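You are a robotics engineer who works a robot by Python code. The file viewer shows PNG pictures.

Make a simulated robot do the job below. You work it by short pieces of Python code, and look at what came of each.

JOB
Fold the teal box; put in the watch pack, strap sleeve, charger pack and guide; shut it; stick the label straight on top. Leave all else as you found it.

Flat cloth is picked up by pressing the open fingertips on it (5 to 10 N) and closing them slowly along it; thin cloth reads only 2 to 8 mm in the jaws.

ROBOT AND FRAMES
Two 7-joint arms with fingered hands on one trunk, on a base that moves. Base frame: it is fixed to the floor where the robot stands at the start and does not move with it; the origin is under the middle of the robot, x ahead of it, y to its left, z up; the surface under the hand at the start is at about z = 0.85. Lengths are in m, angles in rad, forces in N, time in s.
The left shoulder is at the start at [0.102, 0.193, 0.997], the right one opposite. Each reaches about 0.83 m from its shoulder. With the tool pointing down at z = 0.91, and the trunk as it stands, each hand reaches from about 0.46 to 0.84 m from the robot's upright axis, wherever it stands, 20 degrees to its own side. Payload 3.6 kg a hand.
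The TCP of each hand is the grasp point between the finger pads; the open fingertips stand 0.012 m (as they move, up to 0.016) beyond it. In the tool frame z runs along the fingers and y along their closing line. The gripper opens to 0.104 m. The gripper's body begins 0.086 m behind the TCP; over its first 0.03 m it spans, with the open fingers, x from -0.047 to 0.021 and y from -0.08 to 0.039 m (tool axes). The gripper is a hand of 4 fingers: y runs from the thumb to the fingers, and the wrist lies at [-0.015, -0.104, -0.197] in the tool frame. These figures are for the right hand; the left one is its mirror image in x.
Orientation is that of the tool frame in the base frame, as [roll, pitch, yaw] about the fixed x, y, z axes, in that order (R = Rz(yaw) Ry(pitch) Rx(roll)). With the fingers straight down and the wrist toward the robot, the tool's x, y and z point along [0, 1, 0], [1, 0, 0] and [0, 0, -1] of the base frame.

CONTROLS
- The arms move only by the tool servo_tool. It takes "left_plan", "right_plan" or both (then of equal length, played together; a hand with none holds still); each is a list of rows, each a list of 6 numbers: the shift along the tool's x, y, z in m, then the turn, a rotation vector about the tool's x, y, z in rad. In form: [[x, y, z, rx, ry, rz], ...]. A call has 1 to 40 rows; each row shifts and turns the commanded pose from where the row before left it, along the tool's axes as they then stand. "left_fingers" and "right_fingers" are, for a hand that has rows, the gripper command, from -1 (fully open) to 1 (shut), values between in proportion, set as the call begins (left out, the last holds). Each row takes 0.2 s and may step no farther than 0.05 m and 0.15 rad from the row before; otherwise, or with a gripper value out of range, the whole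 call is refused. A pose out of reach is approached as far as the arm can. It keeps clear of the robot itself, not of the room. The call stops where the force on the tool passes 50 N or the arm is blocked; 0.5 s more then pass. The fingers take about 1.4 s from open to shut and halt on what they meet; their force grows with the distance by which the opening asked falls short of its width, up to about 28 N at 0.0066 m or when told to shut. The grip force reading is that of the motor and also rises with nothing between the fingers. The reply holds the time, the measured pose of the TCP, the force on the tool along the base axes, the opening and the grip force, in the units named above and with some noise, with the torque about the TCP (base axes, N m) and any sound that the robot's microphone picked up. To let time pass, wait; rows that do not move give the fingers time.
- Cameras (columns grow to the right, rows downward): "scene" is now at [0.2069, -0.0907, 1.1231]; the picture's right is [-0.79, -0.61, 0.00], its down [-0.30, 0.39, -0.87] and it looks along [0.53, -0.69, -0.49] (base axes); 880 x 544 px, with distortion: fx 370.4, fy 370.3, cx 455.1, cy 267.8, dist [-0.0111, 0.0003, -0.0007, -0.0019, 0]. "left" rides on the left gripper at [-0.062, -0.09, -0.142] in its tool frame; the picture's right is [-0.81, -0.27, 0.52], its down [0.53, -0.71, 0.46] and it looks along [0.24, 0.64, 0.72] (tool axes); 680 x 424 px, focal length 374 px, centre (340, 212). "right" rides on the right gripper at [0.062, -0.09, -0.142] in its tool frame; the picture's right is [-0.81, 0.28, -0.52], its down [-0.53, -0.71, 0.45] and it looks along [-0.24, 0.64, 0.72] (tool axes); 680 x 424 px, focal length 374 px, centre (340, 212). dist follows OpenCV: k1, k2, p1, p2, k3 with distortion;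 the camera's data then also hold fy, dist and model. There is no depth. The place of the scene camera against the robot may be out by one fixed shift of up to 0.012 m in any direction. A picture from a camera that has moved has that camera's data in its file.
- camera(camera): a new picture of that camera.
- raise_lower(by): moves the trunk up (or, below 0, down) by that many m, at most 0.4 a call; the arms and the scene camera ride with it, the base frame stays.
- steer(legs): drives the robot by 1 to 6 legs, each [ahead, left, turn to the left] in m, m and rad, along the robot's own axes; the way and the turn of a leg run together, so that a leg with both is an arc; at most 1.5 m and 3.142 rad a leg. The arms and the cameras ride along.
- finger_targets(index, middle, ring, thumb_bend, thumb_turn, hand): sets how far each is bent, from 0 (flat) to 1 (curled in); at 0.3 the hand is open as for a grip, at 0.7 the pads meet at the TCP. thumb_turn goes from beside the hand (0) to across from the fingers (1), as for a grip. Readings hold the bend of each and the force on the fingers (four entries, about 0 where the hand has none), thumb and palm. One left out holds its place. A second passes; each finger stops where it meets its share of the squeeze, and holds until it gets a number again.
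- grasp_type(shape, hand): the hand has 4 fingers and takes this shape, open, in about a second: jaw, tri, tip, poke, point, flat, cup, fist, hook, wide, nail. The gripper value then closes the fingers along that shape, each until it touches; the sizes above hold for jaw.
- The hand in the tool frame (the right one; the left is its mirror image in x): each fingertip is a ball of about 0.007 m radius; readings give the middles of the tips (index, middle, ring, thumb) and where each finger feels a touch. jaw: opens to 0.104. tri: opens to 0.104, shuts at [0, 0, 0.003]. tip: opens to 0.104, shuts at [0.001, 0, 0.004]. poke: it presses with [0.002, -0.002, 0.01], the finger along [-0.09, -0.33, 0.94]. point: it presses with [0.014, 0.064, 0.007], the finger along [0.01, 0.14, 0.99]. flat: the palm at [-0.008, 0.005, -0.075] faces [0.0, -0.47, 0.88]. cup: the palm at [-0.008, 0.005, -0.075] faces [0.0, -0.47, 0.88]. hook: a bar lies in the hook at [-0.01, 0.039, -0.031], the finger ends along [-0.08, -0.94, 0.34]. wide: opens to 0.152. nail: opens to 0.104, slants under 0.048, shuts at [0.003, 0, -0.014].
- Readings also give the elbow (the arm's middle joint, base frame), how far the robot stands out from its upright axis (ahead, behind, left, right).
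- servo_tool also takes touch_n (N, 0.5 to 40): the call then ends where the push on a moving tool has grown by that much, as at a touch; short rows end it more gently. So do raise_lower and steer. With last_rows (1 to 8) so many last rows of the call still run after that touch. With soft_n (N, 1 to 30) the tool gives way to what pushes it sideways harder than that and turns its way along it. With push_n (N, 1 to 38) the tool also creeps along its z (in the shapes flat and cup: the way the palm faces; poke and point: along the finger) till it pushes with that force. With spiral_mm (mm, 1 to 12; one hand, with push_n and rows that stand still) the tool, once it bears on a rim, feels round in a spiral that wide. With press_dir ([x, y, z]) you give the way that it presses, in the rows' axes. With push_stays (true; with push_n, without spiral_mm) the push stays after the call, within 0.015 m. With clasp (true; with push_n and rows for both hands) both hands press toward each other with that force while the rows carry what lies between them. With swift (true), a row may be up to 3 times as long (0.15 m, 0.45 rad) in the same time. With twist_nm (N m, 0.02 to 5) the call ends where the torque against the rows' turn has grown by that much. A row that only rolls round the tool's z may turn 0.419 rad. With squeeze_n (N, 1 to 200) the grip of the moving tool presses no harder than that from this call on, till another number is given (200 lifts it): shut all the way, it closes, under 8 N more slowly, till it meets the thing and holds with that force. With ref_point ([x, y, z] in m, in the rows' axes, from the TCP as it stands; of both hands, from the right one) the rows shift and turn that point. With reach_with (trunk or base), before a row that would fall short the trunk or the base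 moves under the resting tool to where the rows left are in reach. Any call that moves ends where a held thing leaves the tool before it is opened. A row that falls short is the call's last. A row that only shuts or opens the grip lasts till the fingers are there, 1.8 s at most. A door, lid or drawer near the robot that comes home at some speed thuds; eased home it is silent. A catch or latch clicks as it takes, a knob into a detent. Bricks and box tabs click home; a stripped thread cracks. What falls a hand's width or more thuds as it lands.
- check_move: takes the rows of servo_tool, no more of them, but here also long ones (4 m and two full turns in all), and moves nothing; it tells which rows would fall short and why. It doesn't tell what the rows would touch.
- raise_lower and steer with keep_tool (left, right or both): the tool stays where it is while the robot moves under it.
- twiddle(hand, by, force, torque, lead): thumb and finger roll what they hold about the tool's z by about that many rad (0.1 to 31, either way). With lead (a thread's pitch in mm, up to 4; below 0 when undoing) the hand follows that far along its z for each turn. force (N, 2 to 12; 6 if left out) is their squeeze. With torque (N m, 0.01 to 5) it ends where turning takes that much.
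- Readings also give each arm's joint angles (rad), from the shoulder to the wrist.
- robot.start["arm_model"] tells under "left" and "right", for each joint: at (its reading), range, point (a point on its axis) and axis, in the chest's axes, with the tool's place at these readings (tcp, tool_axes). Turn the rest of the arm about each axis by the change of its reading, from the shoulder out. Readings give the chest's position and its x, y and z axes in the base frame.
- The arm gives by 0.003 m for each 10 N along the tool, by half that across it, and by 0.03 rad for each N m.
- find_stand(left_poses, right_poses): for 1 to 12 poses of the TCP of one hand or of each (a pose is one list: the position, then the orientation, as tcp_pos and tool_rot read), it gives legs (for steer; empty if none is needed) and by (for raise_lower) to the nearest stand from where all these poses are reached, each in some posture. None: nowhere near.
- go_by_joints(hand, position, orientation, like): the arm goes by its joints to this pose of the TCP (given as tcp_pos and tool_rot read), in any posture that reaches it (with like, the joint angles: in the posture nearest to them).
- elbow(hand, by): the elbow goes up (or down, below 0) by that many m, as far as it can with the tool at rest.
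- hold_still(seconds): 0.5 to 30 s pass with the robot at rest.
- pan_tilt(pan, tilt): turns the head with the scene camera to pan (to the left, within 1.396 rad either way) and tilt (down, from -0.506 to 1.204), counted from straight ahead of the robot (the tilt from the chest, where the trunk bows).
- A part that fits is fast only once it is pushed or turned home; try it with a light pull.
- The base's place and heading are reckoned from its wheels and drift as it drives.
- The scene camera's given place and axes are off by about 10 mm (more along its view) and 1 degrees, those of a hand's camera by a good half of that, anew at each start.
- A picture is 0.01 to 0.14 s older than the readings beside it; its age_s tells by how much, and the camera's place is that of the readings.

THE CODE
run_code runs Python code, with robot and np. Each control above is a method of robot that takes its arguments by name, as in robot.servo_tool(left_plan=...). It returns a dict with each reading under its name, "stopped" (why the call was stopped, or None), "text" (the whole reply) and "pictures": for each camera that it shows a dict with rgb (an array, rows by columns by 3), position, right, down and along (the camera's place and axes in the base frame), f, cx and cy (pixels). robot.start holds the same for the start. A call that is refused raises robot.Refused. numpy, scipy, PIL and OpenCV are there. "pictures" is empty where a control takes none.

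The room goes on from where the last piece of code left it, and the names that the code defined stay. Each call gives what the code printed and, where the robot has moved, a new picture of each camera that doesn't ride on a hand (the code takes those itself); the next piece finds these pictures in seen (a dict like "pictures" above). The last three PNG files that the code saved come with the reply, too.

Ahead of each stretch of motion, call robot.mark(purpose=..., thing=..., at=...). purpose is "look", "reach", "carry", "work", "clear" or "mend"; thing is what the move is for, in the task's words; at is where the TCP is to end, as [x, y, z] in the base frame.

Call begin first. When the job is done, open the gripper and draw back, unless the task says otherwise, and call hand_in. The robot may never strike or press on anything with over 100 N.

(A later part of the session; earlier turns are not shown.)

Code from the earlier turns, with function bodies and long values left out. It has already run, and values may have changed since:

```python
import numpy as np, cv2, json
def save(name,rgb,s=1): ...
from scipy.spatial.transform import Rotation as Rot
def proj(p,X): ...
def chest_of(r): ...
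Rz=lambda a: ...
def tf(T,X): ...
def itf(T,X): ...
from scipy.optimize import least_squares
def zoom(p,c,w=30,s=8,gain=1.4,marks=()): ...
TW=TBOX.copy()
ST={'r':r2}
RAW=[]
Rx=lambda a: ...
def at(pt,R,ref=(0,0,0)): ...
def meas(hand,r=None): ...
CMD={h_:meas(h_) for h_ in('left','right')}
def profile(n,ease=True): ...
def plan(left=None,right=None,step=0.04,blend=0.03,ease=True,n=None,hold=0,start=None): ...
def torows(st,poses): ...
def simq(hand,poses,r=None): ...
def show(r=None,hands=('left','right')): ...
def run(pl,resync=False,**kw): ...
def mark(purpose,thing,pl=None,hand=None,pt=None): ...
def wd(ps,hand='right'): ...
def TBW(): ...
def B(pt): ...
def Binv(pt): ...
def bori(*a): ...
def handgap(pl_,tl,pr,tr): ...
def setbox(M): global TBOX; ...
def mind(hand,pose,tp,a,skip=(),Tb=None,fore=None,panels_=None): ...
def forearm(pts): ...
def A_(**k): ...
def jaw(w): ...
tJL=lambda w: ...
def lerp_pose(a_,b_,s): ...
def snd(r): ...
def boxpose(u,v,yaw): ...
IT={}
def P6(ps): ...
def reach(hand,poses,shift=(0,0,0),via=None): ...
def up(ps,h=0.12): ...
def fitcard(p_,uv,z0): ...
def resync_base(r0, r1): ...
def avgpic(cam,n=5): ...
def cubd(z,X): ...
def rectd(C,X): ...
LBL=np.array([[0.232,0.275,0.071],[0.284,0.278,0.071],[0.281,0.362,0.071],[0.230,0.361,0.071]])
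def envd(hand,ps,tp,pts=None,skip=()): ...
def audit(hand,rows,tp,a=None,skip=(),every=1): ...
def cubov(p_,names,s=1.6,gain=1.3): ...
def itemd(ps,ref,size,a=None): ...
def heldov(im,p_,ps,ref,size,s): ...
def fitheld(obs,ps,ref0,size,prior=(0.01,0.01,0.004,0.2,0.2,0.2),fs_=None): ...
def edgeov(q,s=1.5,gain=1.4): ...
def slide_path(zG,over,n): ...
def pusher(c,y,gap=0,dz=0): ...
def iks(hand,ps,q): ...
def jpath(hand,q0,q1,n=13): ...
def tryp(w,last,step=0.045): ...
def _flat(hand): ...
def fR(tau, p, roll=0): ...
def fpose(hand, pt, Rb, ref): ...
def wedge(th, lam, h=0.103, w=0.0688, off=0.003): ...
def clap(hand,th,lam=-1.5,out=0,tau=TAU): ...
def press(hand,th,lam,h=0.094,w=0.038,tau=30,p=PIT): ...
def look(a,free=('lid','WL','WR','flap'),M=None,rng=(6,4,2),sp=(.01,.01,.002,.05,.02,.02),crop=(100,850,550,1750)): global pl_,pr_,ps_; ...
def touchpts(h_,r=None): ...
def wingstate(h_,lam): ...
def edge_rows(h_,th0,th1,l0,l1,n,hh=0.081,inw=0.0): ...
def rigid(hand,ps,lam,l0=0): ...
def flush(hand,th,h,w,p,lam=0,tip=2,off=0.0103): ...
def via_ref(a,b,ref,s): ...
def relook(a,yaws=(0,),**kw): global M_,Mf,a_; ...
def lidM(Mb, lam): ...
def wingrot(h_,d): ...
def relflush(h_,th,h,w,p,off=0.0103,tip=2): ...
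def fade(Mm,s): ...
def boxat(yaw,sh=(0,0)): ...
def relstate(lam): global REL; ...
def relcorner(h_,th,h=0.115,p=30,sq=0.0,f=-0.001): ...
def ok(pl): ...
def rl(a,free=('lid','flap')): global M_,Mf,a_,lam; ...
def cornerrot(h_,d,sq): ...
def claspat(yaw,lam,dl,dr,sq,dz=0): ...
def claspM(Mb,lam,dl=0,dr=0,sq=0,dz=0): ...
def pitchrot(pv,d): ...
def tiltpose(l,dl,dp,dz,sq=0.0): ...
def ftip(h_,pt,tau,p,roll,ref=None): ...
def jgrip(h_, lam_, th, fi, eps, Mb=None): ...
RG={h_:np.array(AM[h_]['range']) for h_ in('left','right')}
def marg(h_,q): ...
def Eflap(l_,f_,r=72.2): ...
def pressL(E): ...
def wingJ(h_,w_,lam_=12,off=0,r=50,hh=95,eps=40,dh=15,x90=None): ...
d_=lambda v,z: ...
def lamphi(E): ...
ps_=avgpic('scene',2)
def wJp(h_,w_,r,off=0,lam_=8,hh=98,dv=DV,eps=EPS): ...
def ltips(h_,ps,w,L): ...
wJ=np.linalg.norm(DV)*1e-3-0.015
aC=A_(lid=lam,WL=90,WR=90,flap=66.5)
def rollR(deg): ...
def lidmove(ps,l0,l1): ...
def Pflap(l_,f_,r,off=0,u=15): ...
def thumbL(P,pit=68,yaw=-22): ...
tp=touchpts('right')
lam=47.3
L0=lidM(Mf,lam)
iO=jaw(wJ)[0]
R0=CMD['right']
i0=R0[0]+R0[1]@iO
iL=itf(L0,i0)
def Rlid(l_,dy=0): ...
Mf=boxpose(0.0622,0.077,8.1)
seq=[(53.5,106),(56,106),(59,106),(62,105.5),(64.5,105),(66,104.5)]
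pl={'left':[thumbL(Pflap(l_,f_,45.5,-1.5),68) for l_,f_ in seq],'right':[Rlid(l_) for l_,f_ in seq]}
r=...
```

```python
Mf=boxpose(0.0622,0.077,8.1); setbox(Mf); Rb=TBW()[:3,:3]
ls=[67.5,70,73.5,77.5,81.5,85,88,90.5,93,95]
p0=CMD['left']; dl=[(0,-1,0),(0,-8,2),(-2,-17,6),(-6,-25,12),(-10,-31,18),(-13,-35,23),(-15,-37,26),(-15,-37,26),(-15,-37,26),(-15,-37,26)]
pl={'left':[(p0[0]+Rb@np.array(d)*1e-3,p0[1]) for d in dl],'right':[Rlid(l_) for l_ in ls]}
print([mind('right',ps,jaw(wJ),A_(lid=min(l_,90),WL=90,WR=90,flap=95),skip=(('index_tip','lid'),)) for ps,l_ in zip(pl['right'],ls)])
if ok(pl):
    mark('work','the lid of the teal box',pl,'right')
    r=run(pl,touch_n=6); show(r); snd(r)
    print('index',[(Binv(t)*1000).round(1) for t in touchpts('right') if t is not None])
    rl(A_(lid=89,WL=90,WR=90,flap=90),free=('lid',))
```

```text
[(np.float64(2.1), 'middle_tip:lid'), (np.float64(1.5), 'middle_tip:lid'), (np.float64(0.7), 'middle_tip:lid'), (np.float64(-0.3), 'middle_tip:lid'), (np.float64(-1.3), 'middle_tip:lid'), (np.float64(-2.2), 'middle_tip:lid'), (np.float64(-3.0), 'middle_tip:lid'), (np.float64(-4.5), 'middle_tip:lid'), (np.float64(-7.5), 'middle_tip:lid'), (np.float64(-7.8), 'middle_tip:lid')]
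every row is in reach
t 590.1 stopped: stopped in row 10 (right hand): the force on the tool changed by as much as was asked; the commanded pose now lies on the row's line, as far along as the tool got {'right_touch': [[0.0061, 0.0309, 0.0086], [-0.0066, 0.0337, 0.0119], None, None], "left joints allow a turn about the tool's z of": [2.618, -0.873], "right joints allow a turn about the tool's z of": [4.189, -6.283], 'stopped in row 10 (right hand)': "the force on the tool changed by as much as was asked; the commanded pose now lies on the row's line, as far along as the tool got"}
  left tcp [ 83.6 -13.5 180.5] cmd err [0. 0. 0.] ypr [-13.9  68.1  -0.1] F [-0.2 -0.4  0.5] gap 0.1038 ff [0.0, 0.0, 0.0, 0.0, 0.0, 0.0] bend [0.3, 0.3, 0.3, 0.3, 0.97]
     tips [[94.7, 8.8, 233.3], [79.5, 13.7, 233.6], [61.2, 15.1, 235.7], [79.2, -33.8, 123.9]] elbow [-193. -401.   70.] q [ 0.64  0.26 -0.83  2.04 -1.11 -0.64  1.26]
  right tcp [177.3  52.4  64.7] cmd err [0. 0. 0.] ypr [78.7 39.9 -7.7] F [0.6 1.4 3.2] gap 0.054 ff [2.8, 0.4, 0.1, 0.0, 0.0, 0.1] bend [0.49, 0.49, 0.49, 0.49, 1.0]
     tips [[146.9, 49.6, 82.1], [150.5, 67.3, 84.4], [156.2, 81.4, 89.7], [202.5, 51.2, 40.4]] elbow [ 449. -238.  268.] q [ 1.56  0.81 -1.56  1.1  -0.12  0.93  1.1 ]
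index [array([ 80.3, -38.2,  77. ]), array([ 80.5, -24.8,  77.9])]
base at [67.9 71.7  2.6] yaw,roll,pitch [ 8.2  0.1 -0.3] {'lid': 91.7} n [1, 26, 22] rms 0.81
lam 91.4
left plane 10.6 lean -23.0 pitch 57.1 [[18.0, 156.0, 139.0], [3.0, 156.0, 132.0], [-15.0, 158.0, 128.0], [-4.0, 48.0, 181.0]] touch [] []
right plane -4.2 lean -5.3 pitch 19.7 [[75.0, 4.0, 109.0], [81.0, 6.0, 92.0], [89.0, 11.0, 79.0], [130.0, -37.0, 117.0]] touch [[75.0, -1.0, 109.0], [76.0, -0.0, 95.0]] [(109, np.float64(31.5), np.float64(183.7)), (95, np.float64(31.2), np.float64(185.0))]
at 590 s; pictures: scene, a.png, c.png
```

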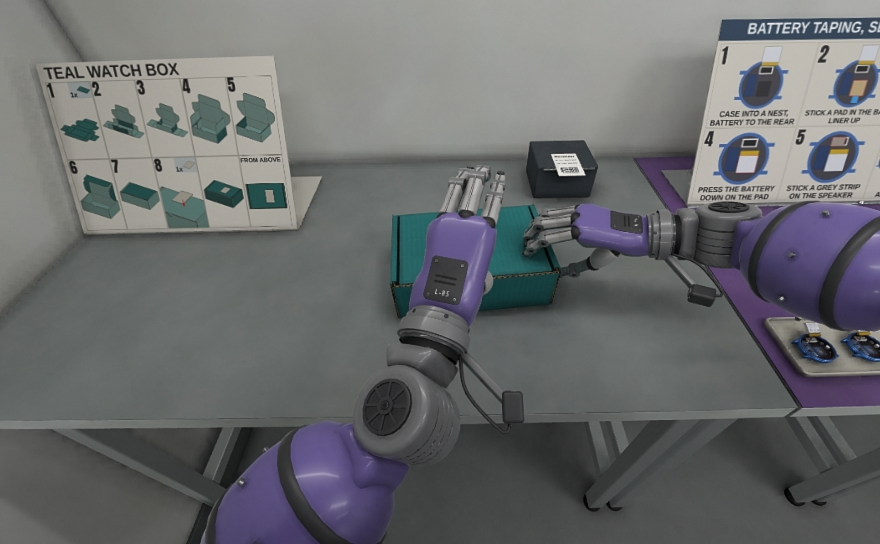

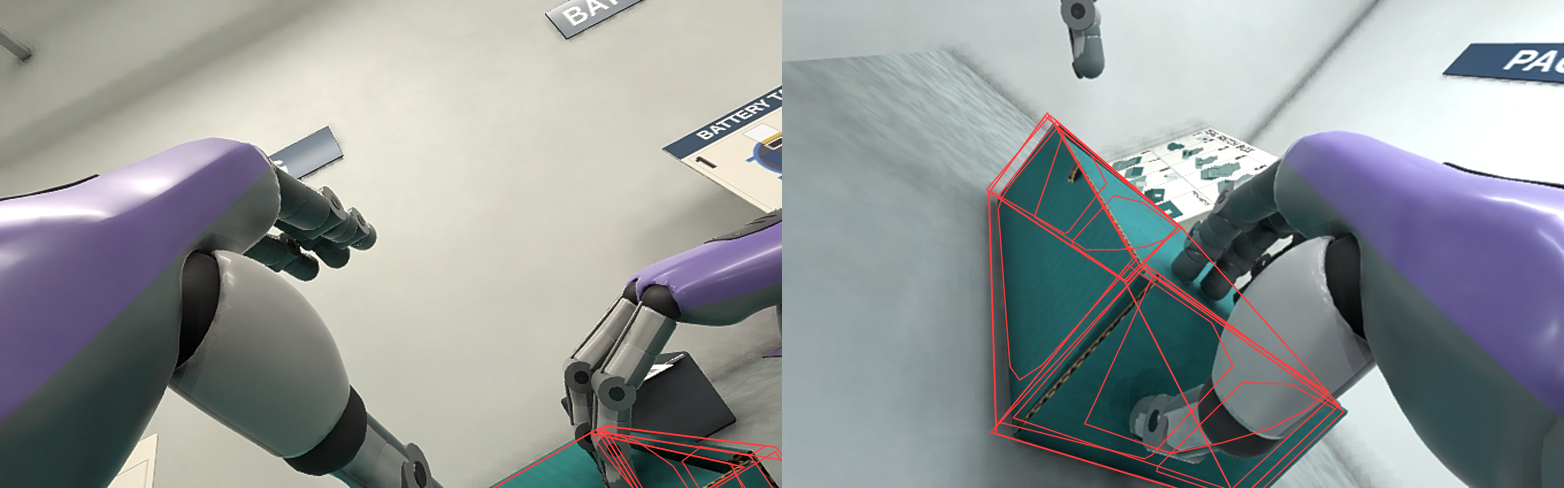

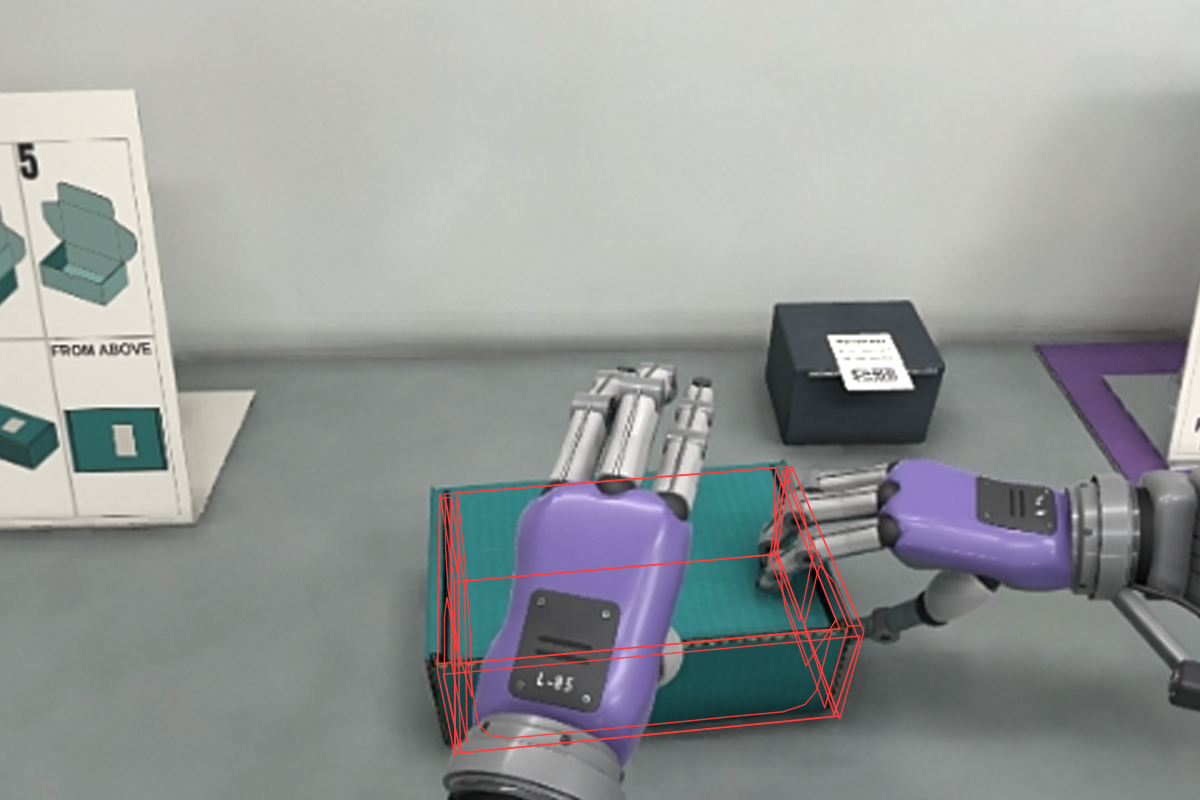

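```python
Mf=boxpose(0.0622,0.077,8.1); setbox(Mf); Rb=TBW()[:3,:3]
aX=A_(lid=90,WL=90,WR=90,flap=90)
for h_ in CMD: CMD[h_]=meas(h_)
w50=0.05; g50=1-2*w50/0.104; th50=tJL(w50)[3]
def pressT(pt,yaw=-62,pit=52): return at(B(np.array(pt,float)*1e-3),bori(yaw,pit,0),th50)
sL=pressT((-85,10,140)); pT=pressT((8,34,92))
for ps in(sL,pT):
    s_=simq('left',[lerp_pose(CMD['left'],ps,s) for s in(.25,.5,.75,1)])[-1]; print(s_[0].round(2),s_[1],wd([ps],'left'),mind('left',ps,tJL(w50),aX,skip=('thumb_tip',),fore=forearm(s_[2])),envd('left',ps,tJL(w50),s_[2]))
p0=CMD['right']; upR=(p0[0]+Rb@np.array([0.006,0,0.035]),p0[1])
m_=lerp_pose(CMD['left'],sL,0.5); m_=(m_[0]+[0,-0.01,0.02],m_[1])
pl=plan(left=[m_,sL],right=[upR],step=0.035)
print([mind('left',ps,tJL(max(w50,.104-0.012*i)),aX)[0] for i,ps in enumerate(pl['left'])],[handgap(a,tJL(.104),b,jaw(wJ))[0] for a,b in zip(pl['left'],pl['right'])])
if ok(pl):
    mark('clear','the lid of the teal box',pl,'right')
    r=run(pl,left_fingers=g50); show(r); snd(r)
    rl(A_(lid=89,WL=90,WR=90,flap=90),free=('lid',))
    save('b.png',zoom(ps_,(475,255),w=100,s=6))
```

```text
[ 1.42  0.74 -1.2   1.45 -0.24  0.36  1.39] 4.566177080781716e-06 [0.488] (np.float64(50.6), 'thumb:lid') (253.0, 'fore:card')
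[ 1.35  0.41 -1.11  1.15 -0.42  0.37  1.38] 8.95369126199802e-06 [0.535] (np.float64(2.8), 'thumb:lid') (196.0, 'ring_tip:disp')
[np.float64(42.4), np.float64(46.8), np.float64(51.4), np.float64(59.4), np.float64(67.4), np.float64(65.5), np.float64(59.6), np.float64(53.7), np.float64(49.6), np.float64(47.9)] [97, 101, 109, 118, 128, 130, 130, 133, 137, 139]
every row is in reach
t 593.2 stopped: None {"left joints allow a turn about the tool's z of": [4.712, -3.665], "right joints allow a turn about the tool's z of": [4.014, -6.283]}
  left tcp [ -7.7  85.8 167.1] cmd err [ 1.2  0.3 -0.8] ypr [-53.8  51.9   0.1] F [-0.1  0.3 -0.3] gap 0.0491 ff [0.1, 0.1, 0.1, 0.0, 0.0, 0.0] bend [0.51, 0.51, 0.5, 0.51, 1.0]
     tips [[14.3, 94.8, 190.2], [4.8, 108.1, 189.7], [-7.6, 120.6, 192.6], [-22.2, 75.6, 139.2]] elbow [-332. -284.  243.] q [ 1.43  0.75 -1.21  1.45 -0.22  0.35  1.38]
  right tcp [181.   54.4  99.9] cmd err [-2.3  1.1  0.2] ypr [78.7 39.6 -7.8] F [-0.  -0.5 -0.3] gap 0.0534 ff [0.1, 0.0, 0.1, 0.0, 0.0, 0.0] bend [0.49, 0.49, 0.49, 0.49, 1.0]
     tips [[150.5, 51.6, 117.2], [154.1, 69.3, 119.4], [159.8, 83.4, 124.8], [206.3, 53.1, 75.7]] elbow [ 460. -241.  287.] q [ 1.63  0.86 -1.57  1.18 -0.15  0.91  1.18]
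base at [60.2 68.8  7.9] yaw,roll,pitch [ 7.7  0.  -0.7] {'lid': 95.2} n [5, 32, 32] rms 1.01
lam 94.5
left plane 9.0 lean -0.4 pitch 28.7 [[-42.0, 113.0, 36.0], [-50.0, 111.0, 21.0], [-60.0, 113.0, 7.0], [-81.0, 63.0, 54.0]] touch [] []
right plane -4.5 lean -2.2 pitch 19.1 [[87.0, 45.0, 102.0], [93.0, 46.0, 85.0], [101.0, 50.0, 72.0], [143.0, 4.0, 112.0]] touch [] []
at 593 s; pictures: scene, a.png, c.png, b.png
```

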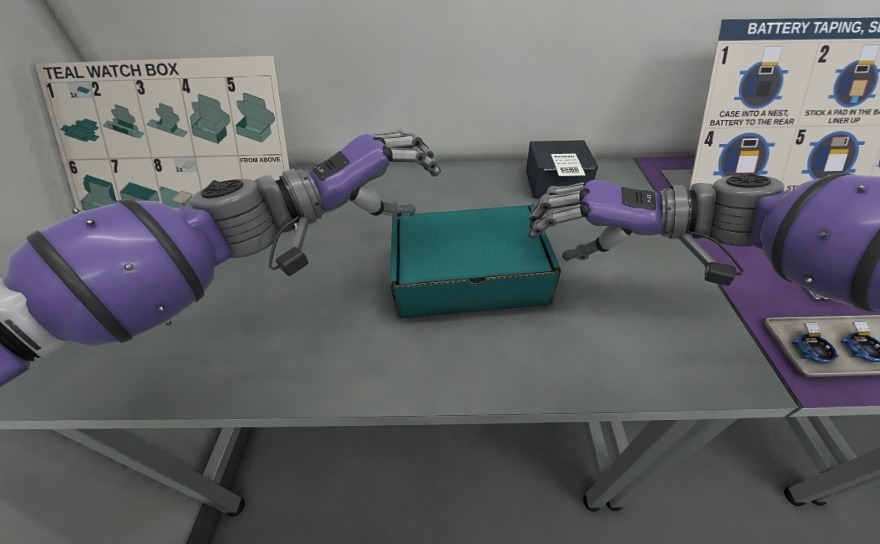

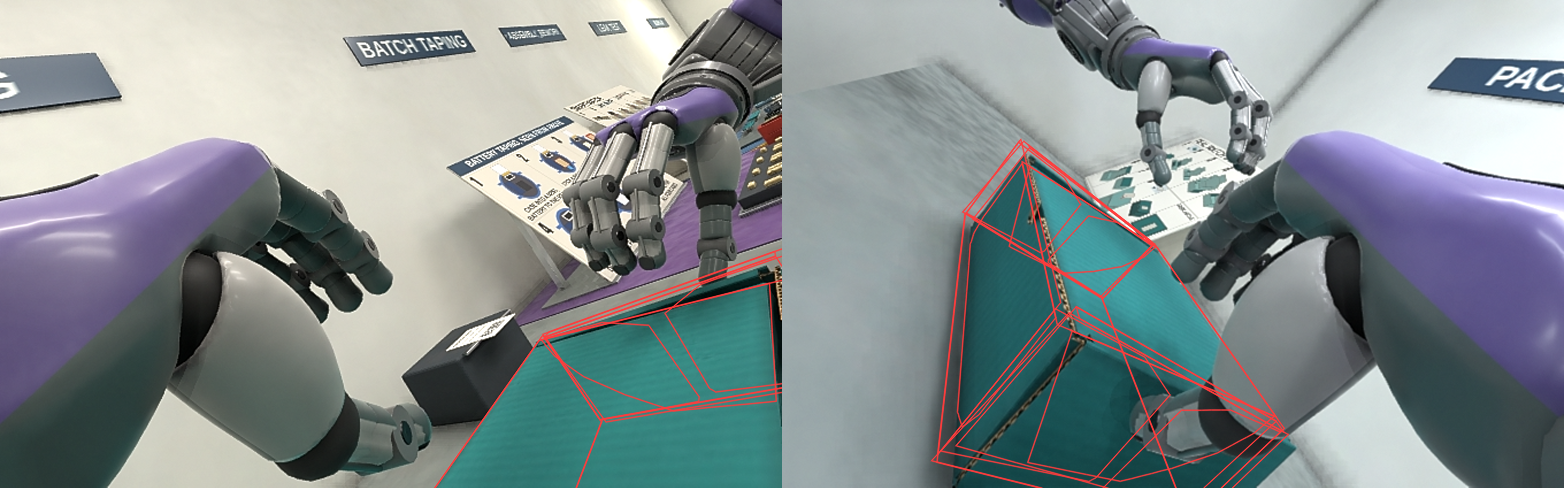

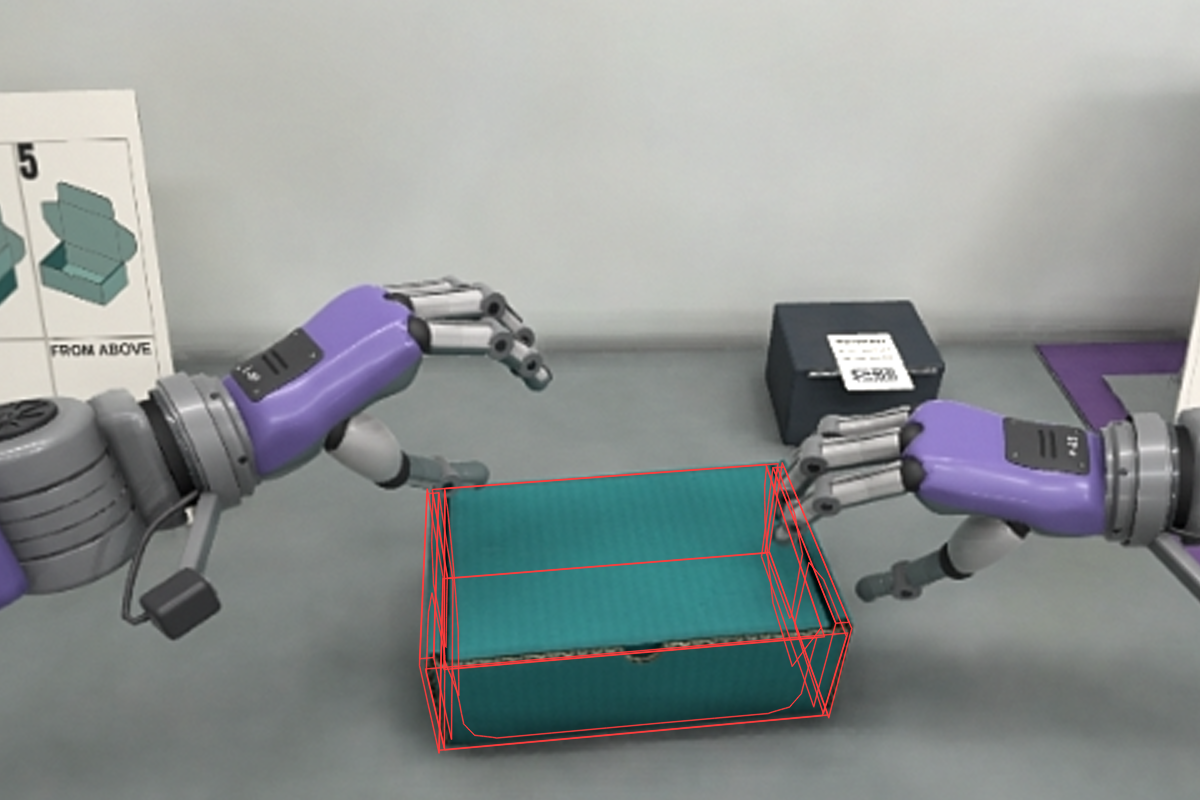

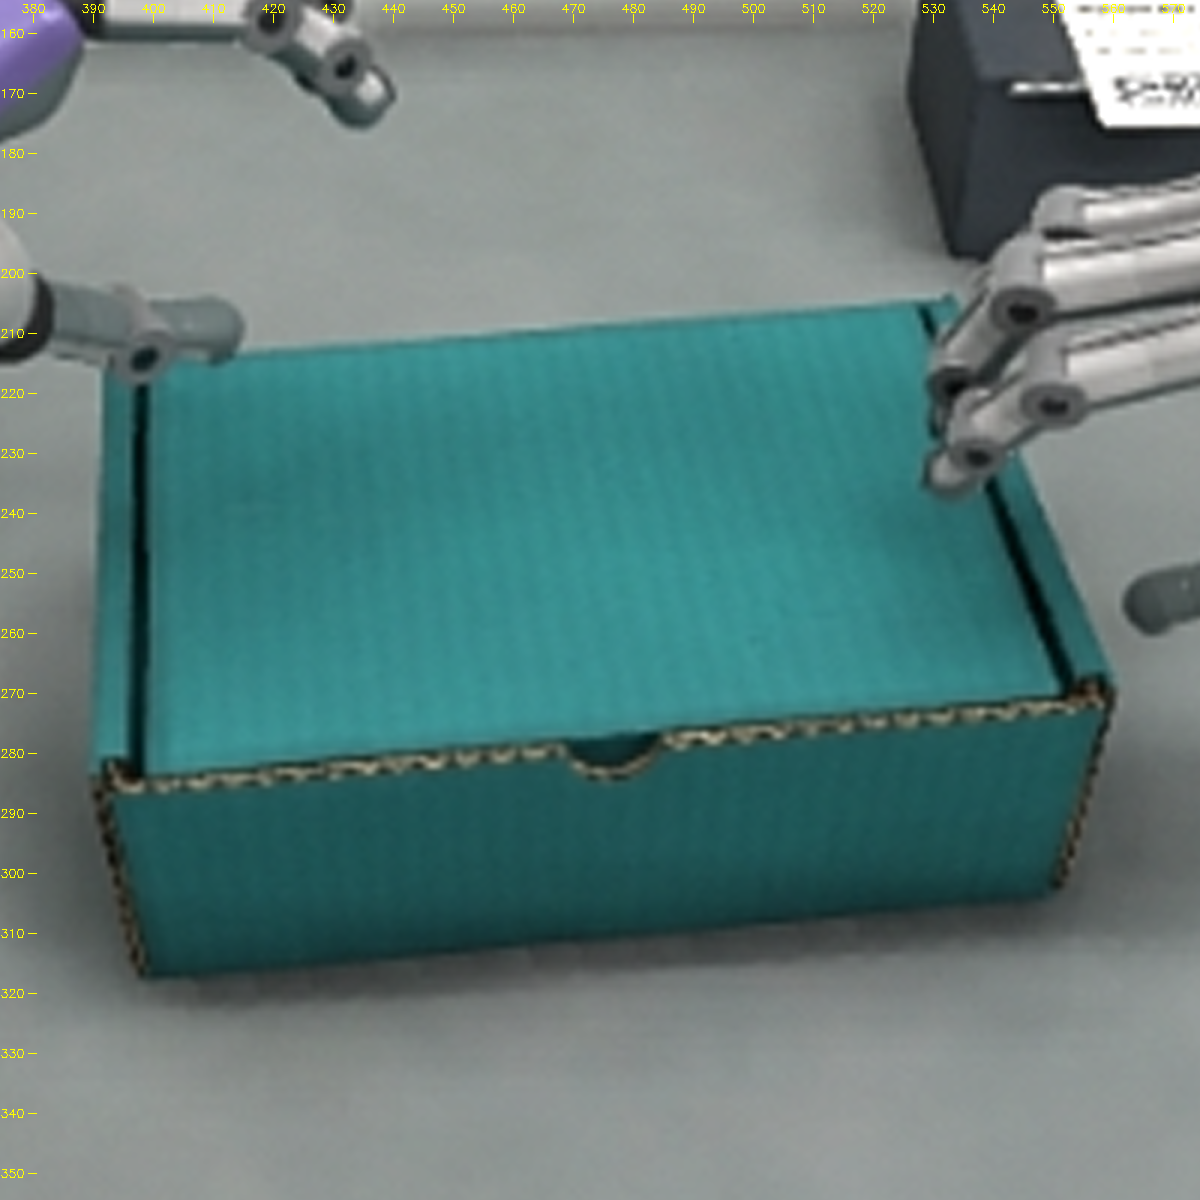

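```python
Mf=boxpose(0.0622,0.077,8.1); setbox(Mf)
ps_=avgpic('scene',6); pl_=avgpic('left',6)
print(LBL, IT['disp'])
LB=np.array([[232,275,71],[284,278,71],[281,362,71],[230,361,71]])*1e-3
us=proj(ps_,tf(TW,LB)); ul=proj(pl_,tf(TW,LB)); print(us.round(1),ul.round(1))
save('a.png',np.hstack([zoom(ps_,(565,167),w=25,s=14,gain=1.0,marks=[(*u,.3) for u in us]),zoom(pl_,ul.mean(0),w=44,s=8,gain=1.0,marks=[(*u,.3) for u in ul])[:700,:700]]))
old=[p for c,p,r_ in RAW if c=='scene'][-30]
save('b.png',zoom(seen['scene'],(230,195),w=70,s=8,gain=1.1))
```

```text
[[0.232 0.275 0.071]
 [0.284 0.278 0.071]
 [0.281 0.362 0.071]
 [0.23  0.361 0.071]] [0.2535 0.3623 0.0442 0.1178 0.1107 0.0706]
[[559.6 175.7]
 [586.7 175. ]
 [576.7 153. ]
 [551.9 153.2]] [[431.  291.7]
 [449.7 271.9]
 [407.5 287.2]
 [387.9 305.5]]
at 593 s; pictures: a.png, b.png
```

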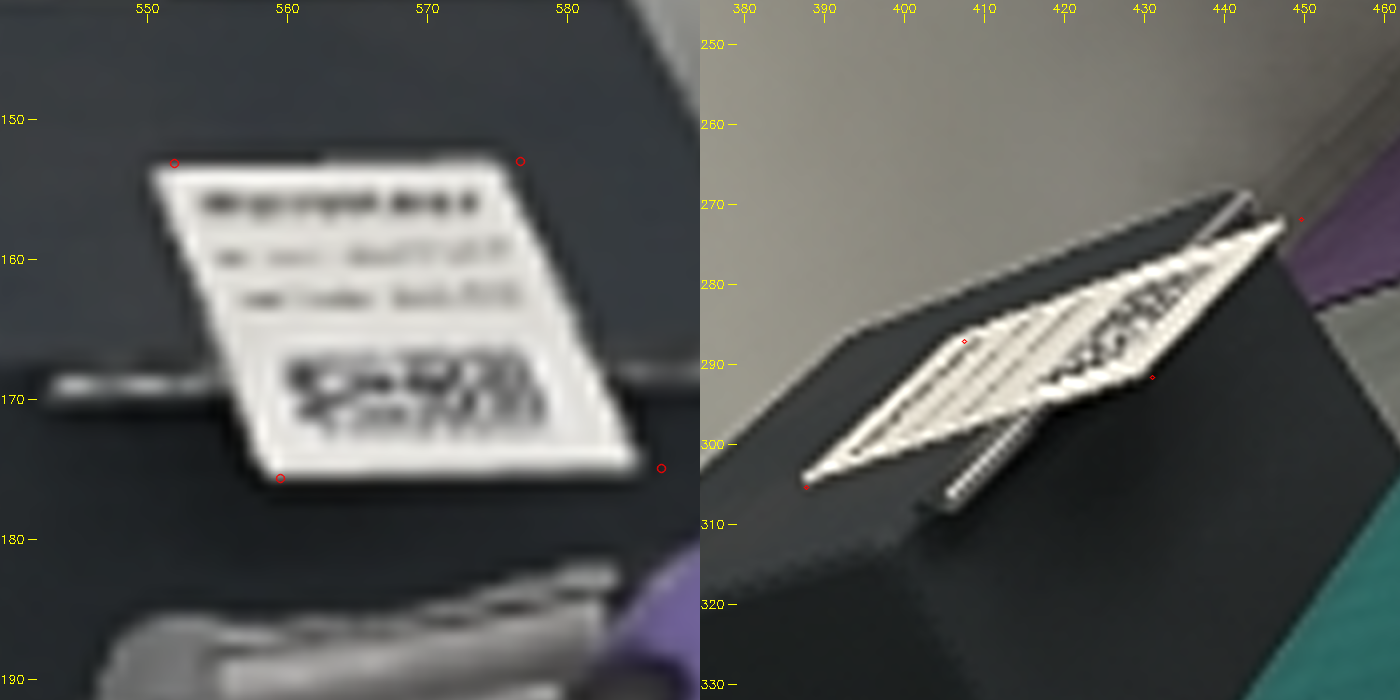

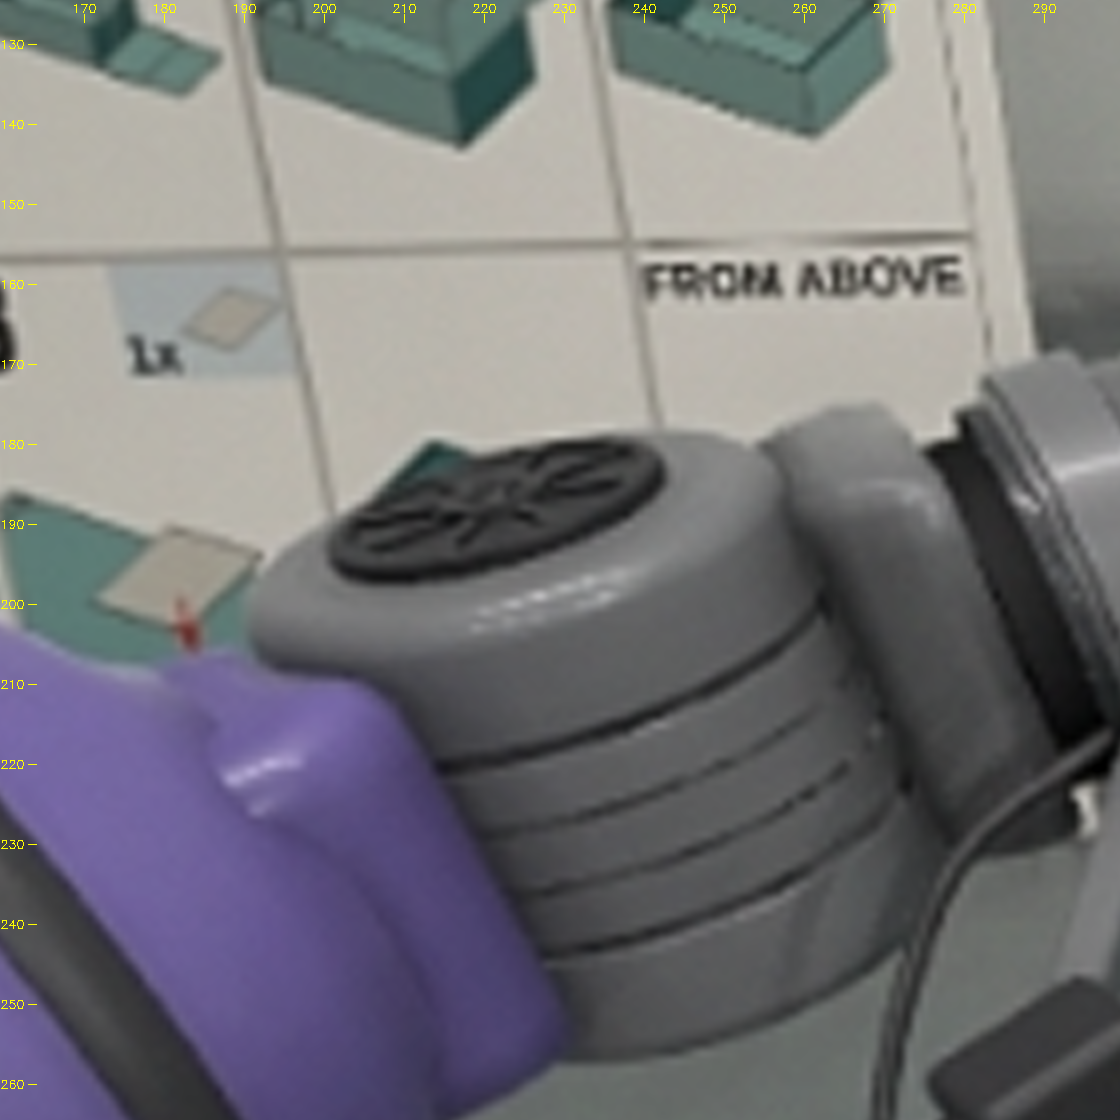

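```python
US=np.array([[558.3,175.8],[585.3,175.0],[575.0,153.0],[550.2,153.6]]); UL=np.array([[430.3,291.3],[448.0,272.2],[406.3,286.3],[387.0,304.7]])
def labc(z): 
    c=np.array([[-1,-1],[1,-1],[1,1],[-1,1]])*[z[4]/2,z[5]/2]; R=Rz(z[3])@Rx(z[6] if len(z)>6 else 0); return np.c_[c,np.zeros(4)]@R.T+z[:3]
def fl(z): X=tf(TW,labc(z)); return np.r_[(proj(ps_,X)-US).ravel(),(proj(pl_,X)-UL).ravel(),z[6]/0.02]
so=least_squares(fl,[.255,.318,.071,.04,.052,.084,0],x_scale=[.001,.001,.001,.01,.001,.001,.01]); zl=so.x; print(zl.round(4),np.degrees(zl[3]),np.abs(so.fun).max()); print((labc(zl)*1000).round(1))
sc=[p for c,p,r_ in RAW if c=='scene']
ims=[np.asarray(p['rgb']).astype(float) for p in sc[-16:-8]]
q=dict(sc[-9]); q['rgb']=np.mean(ims,0); save('b.png',zoom(q,(235,195),w=60,s=10,gain=1.1))
```

```text
[0.2525 0.3154 0.0733 0.0519 0.0507 0.0818 0.0125] 2.971866331036749 0.6258224875860108
[[229.3 273.3  72.8]
 [280.  275.9  72.8]
 [275.7 357.6  73.8]
 [225.1 354.9  73.8]]
at 593 s; pictures: b.png
```

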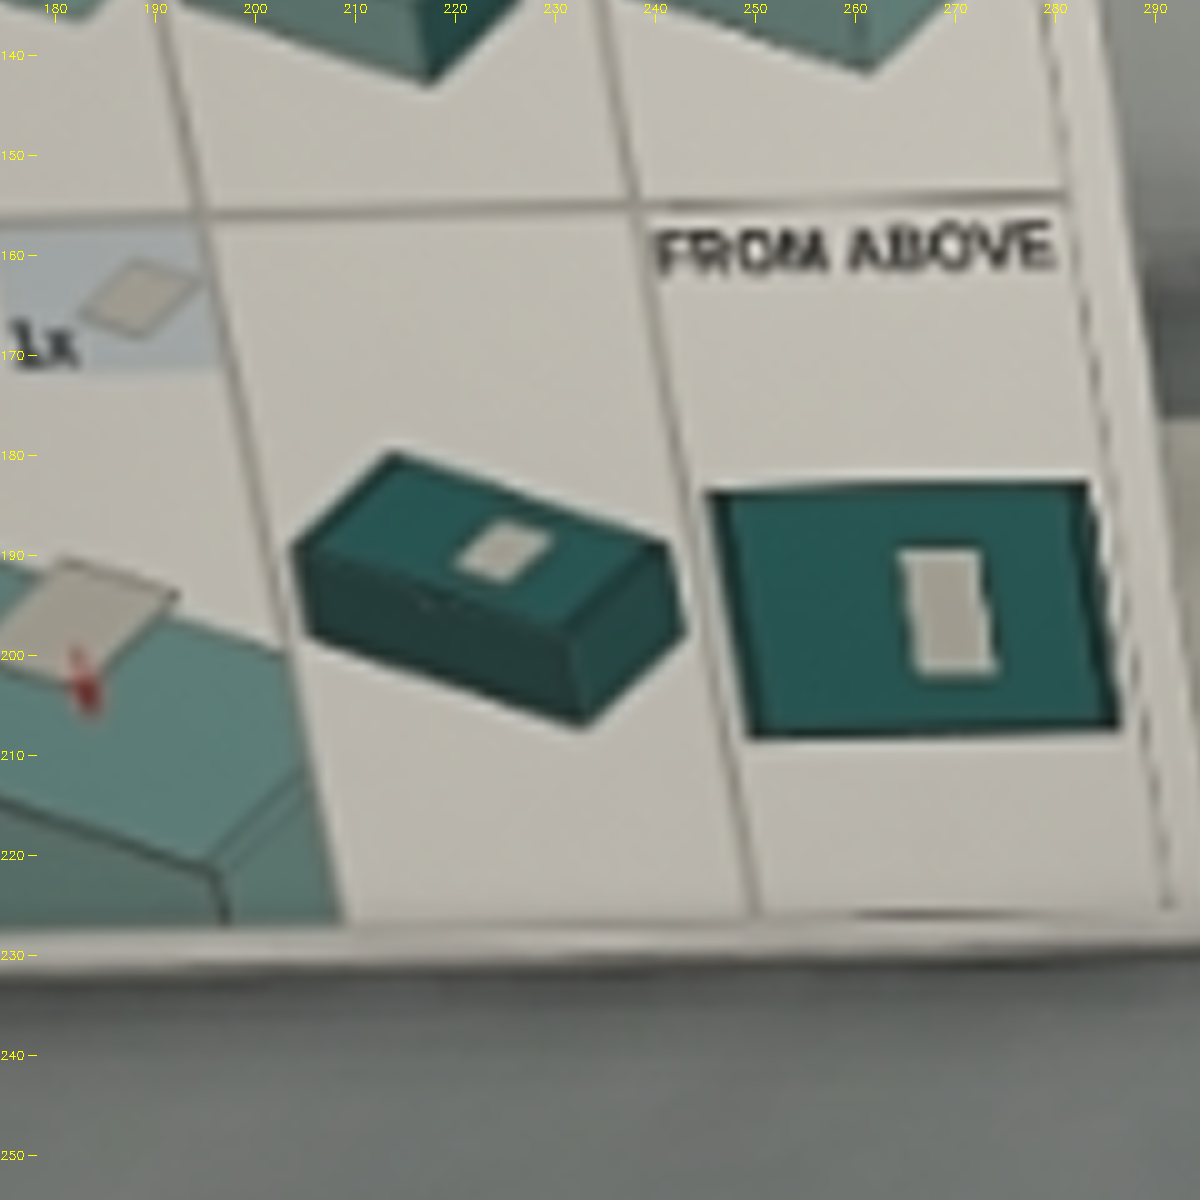

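```python
LBL=labc(zl); ch=chest_of(ST['r'])
def Rup(yaw,tilt): return Rz(np.radians(yaw))@Rx(np.radians(-tilt))@np.c_[[1,0,0],[0,0,-1],[0,1,0]]
refP=np.array([-0.003,0,0.0035]); DEP=0.011
nearM=LBL[:2].mean(0); ax=Rz(zl[3])@np.array([0,1.,0])
gL=at(nearM+ax*DEP,Rup(3,4),refP); preL=(gL[0]-ax*0.04+[0,0,0.004],gL[1])
TILT=29
farM=B(np.array([0.019,0.041,0.0805])); Rp=Rup(8.1,TILT); layP=at(farM,Rp,refP+[0,0,0.0818-DEP])
rng=np.random.default_rng(0); sols=[]
for k in range(40):
    q0=rng.uniform(RG['right'][:,0],RG['right'][:,1]); q,e,pts=iks('right',gL,q0)
    if e<5e-4: sols.append((q,pts))
qc=np.array(ST['r']['right_joint angles']); sols.sort(key=lambda s:np.abs(s[0]-qc).sum())
for q,pts in sols[:14]:
    q2,e2,p2=iks('right',layP,q); print(q.round(2),(pts[3]*1000).round(),'|',q2.round(2),round(e2*1000),(p2[3]*1000).round())
print(wd([gL,layP]),mind('right',gL,jaw(.03),aX),envd('right',gL,jaw(.03),skip=('label',)),mind('right',layP,jaw(.0),aX),mind('right',layP,jaw(.008),aX))
```

```text
[ 1.86  0.32 -2.15  0.67 -1.83  0.34  0.86] [ 128. -298. 1161.] | [ 2.27  0.36 -2.14  1.71 -1.82  0.95  1.38] 0 [ 115. -296. 1283.]
[ 1.54  0.34 -1.1   0.68 -2.43  0.62  0.48] [ 119. -280. 1096.] | [ 1.5   0.41 -1.13  1.71 -2.36  1.62  1.  ] 0 [  95. -276. 1087.]
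[ 1.4   0.21 -0.52  0.68 -2.76  0.72  0.21] [ 142. -264. 1067.] | [ 1.16  0.14 -0.63  1.71 -2.79  1.87  0.61] 0 [ 154. -217. 1003.]
[ 1.4   0.21 -0.51  0.68 -2.77  0.73  0.21] [ 143. -264. 1066.] | [ 1.16  0.13 -0.62  1.71 -2.8   1.87  0.6 ] 0 [ 156. -216. 1002.]
[ 1.4   0.2  -0.47  0.67 -2.79  0.73  0.19] [ 145. -263. 1065.] | [ 1.15  0.12 -0.6   1.71 -2.82  1.88  0.58] 0 [ 159. -213. 1000.]
[ 1.39  0.2  -0.46  0.67 -2.8   0.73  0.18] [ 146. -263. 1065.] | [ 1.16  0.13 -0.61  1.71 -2.81  1.88  0.59] 0 [ 157. -214. 1001.]
[ 1.38  0.17 -0.36  0.67 -2.85  0.74  0.14] [ 152. -260. 1062.] | [ 1.15  0.12 -0.61  1.71 -2.82  1.88  0.59] 0 [ 158. -213. 1000.]
[ 1.37 -0.01  0.19  0.68 -0.05 -0.77  2.99] [ 190. -249. 1057.] | [ 0.96 -0.39 -0.05  1.74 -0.34 -1.87  2.99] 21 [ 278. -120.  983.]
[ 1.37 -0.04  0.26  0.67 -0.09 -0.76  2.96] [ 196. -248. 1058.] | [ 0.96 -0.39 -0.05  1.74 -0.34 -1.87  2.99] 21 [ 278. -120.  983.]
[ 1.39 -0.08  0.4   0.68 -0.18 -0.76  2.88] [ 206. -246. 1061.] | [ 0.96 -0.39 -0.05  1.74 -0.34 -1.87  2.99] 21 [ 278. -120.  983.]
[ 1.39 -0.09  0.42  0.67 -0.19 -0.76  2.87] [ 207. -246. 1062.] | [ 0.96 -0.39 -0.05  1.74 -0.34 -1.87  2.99] 21 [ 278. -120.  983.]
[ 1.7   0.37 -1.62  0.67  1.   -0.5  -2.46] [ 115. -291. 1129.] | [ 1.87  0.48 -1.62  1.71  1.06 -1.33 -1.92] 0 [  84. -300. 1181.]
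[ 1.43 -0.15  0.66  0.67 -0.33 -0.73  2.75] [ 222. -245. 1070.] | [ 0.96 -0.39 -0.05  1.74 -0.34 -1.87  2.99] 21 [ 278. -120.  983.]
[ 1.47 -0.19  0.82  0.67 -0.43 -0.71  2.67] [ 231. -245. 1078.] | [ 0.96 -0.39 -0.05  1.74 -0.34 -1.87  2.99] 21 [ 278. -120.  983.]
[0.586 0.438] (np.float64(24.2), 'ring:table') (15.0, 'index_tip:disp') (np.float64(10.0), 'ring:lid') (np.float64(7.2), 'ring:lid')
at 593 s; pictures: none, as the robot has not moved
```

```python
CMD['right']=meas('right'); p0=CMD['right']
print('rot',np.degrees(np.linalg.norm(Rot.from_matrix(p0[1].T@preL[1]).as_rotvec())))
qt,e,_=iks('right',preL,[1.54,0.34,-1.1,0.68,-2.43,0.62,0.48]); print(qt.round(2),e)
JP=jpath('right',qc,qt,9); print([(ps[0]*1000).round().tolist() for ps,_ in JP])
# orientation as by the joints, TCP on a low smooth arc
ctrl=np.array([p0[0],p0[0]+[0.035,0.0,0.075],preL[0]+[0.005,-0.07,0.05],preL[0]])
bez=lambda s:(1-s)**3*ctrl[0]+3*s*(1-s)**2*ctrl[1]+3*s*s*(1-s)*ctrl[2]+s**3*ctrl[3]
for nm,Rf in(('slerp',lambda s:lerp_pose(p0,preL,s)[1]),):
    n=24; ss=np.linspace(0,1,n+1)[1:]; ss=profile(n,True)
    pa=[(bez(s),Rf(s)) for s in ss]; sq=simq('right',pa)
    print(nm,max(np.linalg.norm(np.array(torows(p0,pa))[:,3:],axis=1)))
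    for ps,s_ in list(zip(pa,sq))[::2]+[(pa[-1],sq[-1])]: print((ps[0]*1000).round(),s_[0].round(2),round(s_[1]*1000),mind('right',ps,jaw(.054),aX,fore=forearm(s_[2])),envd('right',ps,jaw(.054),s_[2]),handgap(meas('left'),tJL(w50),ps,jaw(.054))[0],wd([ps]))
pl={'right':pa}; ok(pl)
```

```text
rot 141.75111562618835
[ 1.45  0.52 -1.11  1.07 -2.57  0.76  0.7 ] 6.706047262022904e-06
[[181.0, 53.0, 100.0], [184.0, 60.0, 64.0], [193.0, 75.0, 36.0], [206.0, 98.0, 17.0], [221.0, 127.0, 9.0], [236.0, 158.0, 12.0], [248.0, 190.0, 25.0], [256.0, 218.0, 48.0], [259.0, 242.0, 77.0]]
slerp 0.11245580784023562
[182.  54. 103.] [ 1.65  0.87 -1.58  1.19 -0.17  0.91  1.18] 0 (np.float64(12.5), 'thumb_tip:SR') (203.0, 'ring_tip:label') 140 [0.53]
[191.  57. 117.] [ 1.76  0.89 -1.64  1.25 -0.31  0.89  1.19] 0 (np.float64(28.9), 'thumb_tip:SR') (207.0, 'thumb_tip:label') 138 [0.521]
[201.  65. 129.] [ 1.87  0.89 -1.7   1.28 -0.46  0.89  1.18] 0 (np.float64(42.2), 'index_tip:lid') (197.0, 'thumb_tip:label') 138 [0.516]
[211.  77. 136.] [ 1.96  0.87 -1.76  1.3  -0.62  0.89  1.16] 0 (np.float64(42.7), 'index_tip:lid') (185.0, 'thumb_tip:label') 139 [0.514]
[221.  93. 139.] [ 2.03  0.84 -1.81  1.3  -0.76  0.87  1.12] 0 (np.float64(40.0), 'index_tip:R1R') (171.0, 'thumb_tip:label') 142 [0.513]
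[231. 112. 137.] [ 2.08  0.81 -1.87  1.3  -0.91  0.84  1.08] 0 (np.float64(38.1), 'index_tip:R1R') (155.0, 'thumb_tip:label') 147 [0.513]
[239. 133. 133.] [ 2.11  0.76 -1.93  1.3  -1.06  0.79  1.04] 0 (np.float64(40.6), 'index_tip:SR') (137.0, 'thumb_tip:label') 157 [0.514]
[247. 155. 125.] [ 2.13  0.72 -2.    1.29 -1.21  0.71  1.01] 0 (np.float64(37.5), 'ring_tip:R1R') (118.0, 'thumb_tip:label') 170 [0.515]
[253. 178. 115.] [ 2.13  0.66 -2.09  1.27 -1.39  0.62  1.02] 0 (np.float64(25.4), 'ring:SR') (96.0, 'middle_tip:label') 178 [0.518]
[257. 200. 103.] [ 2.12  0.59 -2.19  1.23 -1.61  0.51  1.08] 0 (np.float64(28.8), 'ring:SR') (70.0, 'middle_tip:label') 193 [0.524]
[259. 222.  90.] [ 2.09  0.51 -2.28  1.17 -1.91  0.42  1.25] 0 (np.float64(33.5), 'palm:SR') (48.0, 'middle_tip:label') 195 [0.533]
[259. 239.  79.] [ 2.01  0.46 -2.29  1.09 -2.25  0.4   1.42] 0 (np.float64(24.3), 'ring:table') (37.0, 'middle_tip:label') 185 [0.544]
[259. 242.  77.] [ 1.99  0.46 -2.28  1.07 -2.31  0.4   1.44] 0 (np.float64(20.8), 'ring:table') (36.0, 'index_tip:label') 184 [0.546]
every row is in reach
at 593 s; pictures: scene
```

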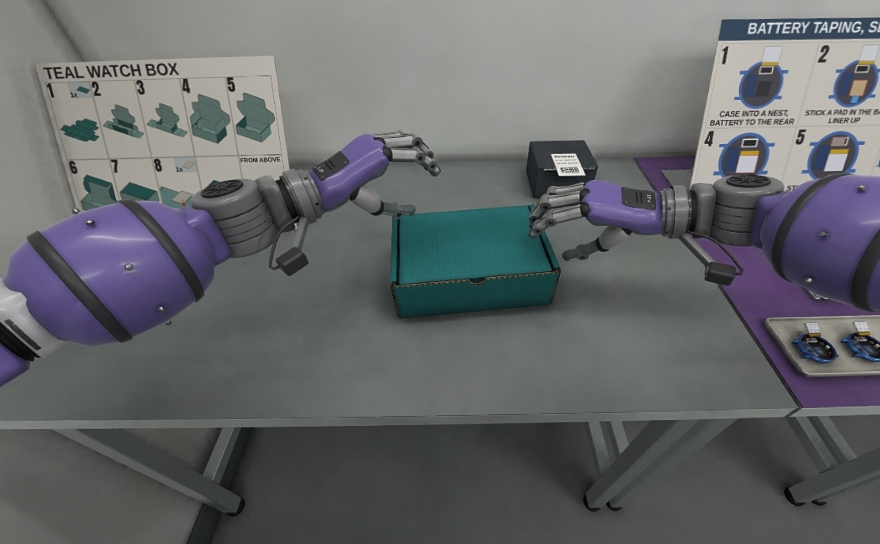

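```python
pa=[(bez(s),lerp_pose(p0,preL,s)[1]) for s in profile(20,True)]; pl={'right':pa}
g30=1-2*0.03/0.104
if ok(pl):
    mark('reach','the label',pl,'right')
    r=run(pl,right_fingers=g30,squeeze_n=8); show(r,('right',)); snd(r)
    pr_=avgpic('right',5); pl_=avgpic('left',4); ps_=avgpic('scene',3)
    ur=proj(pr_,tf(TW,LBL)); print(ur.round(1))
    save('a.png',zoom(pr_,ur.mean(0),w=110,s=5,gain=1.0,marks=[(*u,.6) for u in ur])); save('b.png',np.hstack([pl_['rgb'],pr_['rgb']]))
```

```text
every row is in reach
t 598.2 stopped: None {"right joints allow a turn about the tool's z of": [1.745, -1.745]}
  right tcp [260.7 241.3  77.4] cmd err [ 1.4 -1.   0.4] ypr [-176.8  -85.9   -0.3] F [-0.2  0.3 -0.9] gap 0.0306 ff [0.0, 0.1, 0.0, 0.0, 0.0, 0.0] bend [0.58, 0.58, 0.58, 0.59, 1.0]
     tips [[266.4, 244.5, 55.0], [249.4, 242.9, 55.0], [233.4, 238.2, 54.0], [260.1, 245.8, 100.3]] elbow [ 370. -175.  336.] q [ 1.94  0.51 -2.14  1.08 -2.32  0.45  1.32]
[[361.3 330.3]
 [284.2 287.1]
 [230.5 333.5]
 [294.3 365.5]]
at 598 s; pictures: scene, a.png, b.png
```

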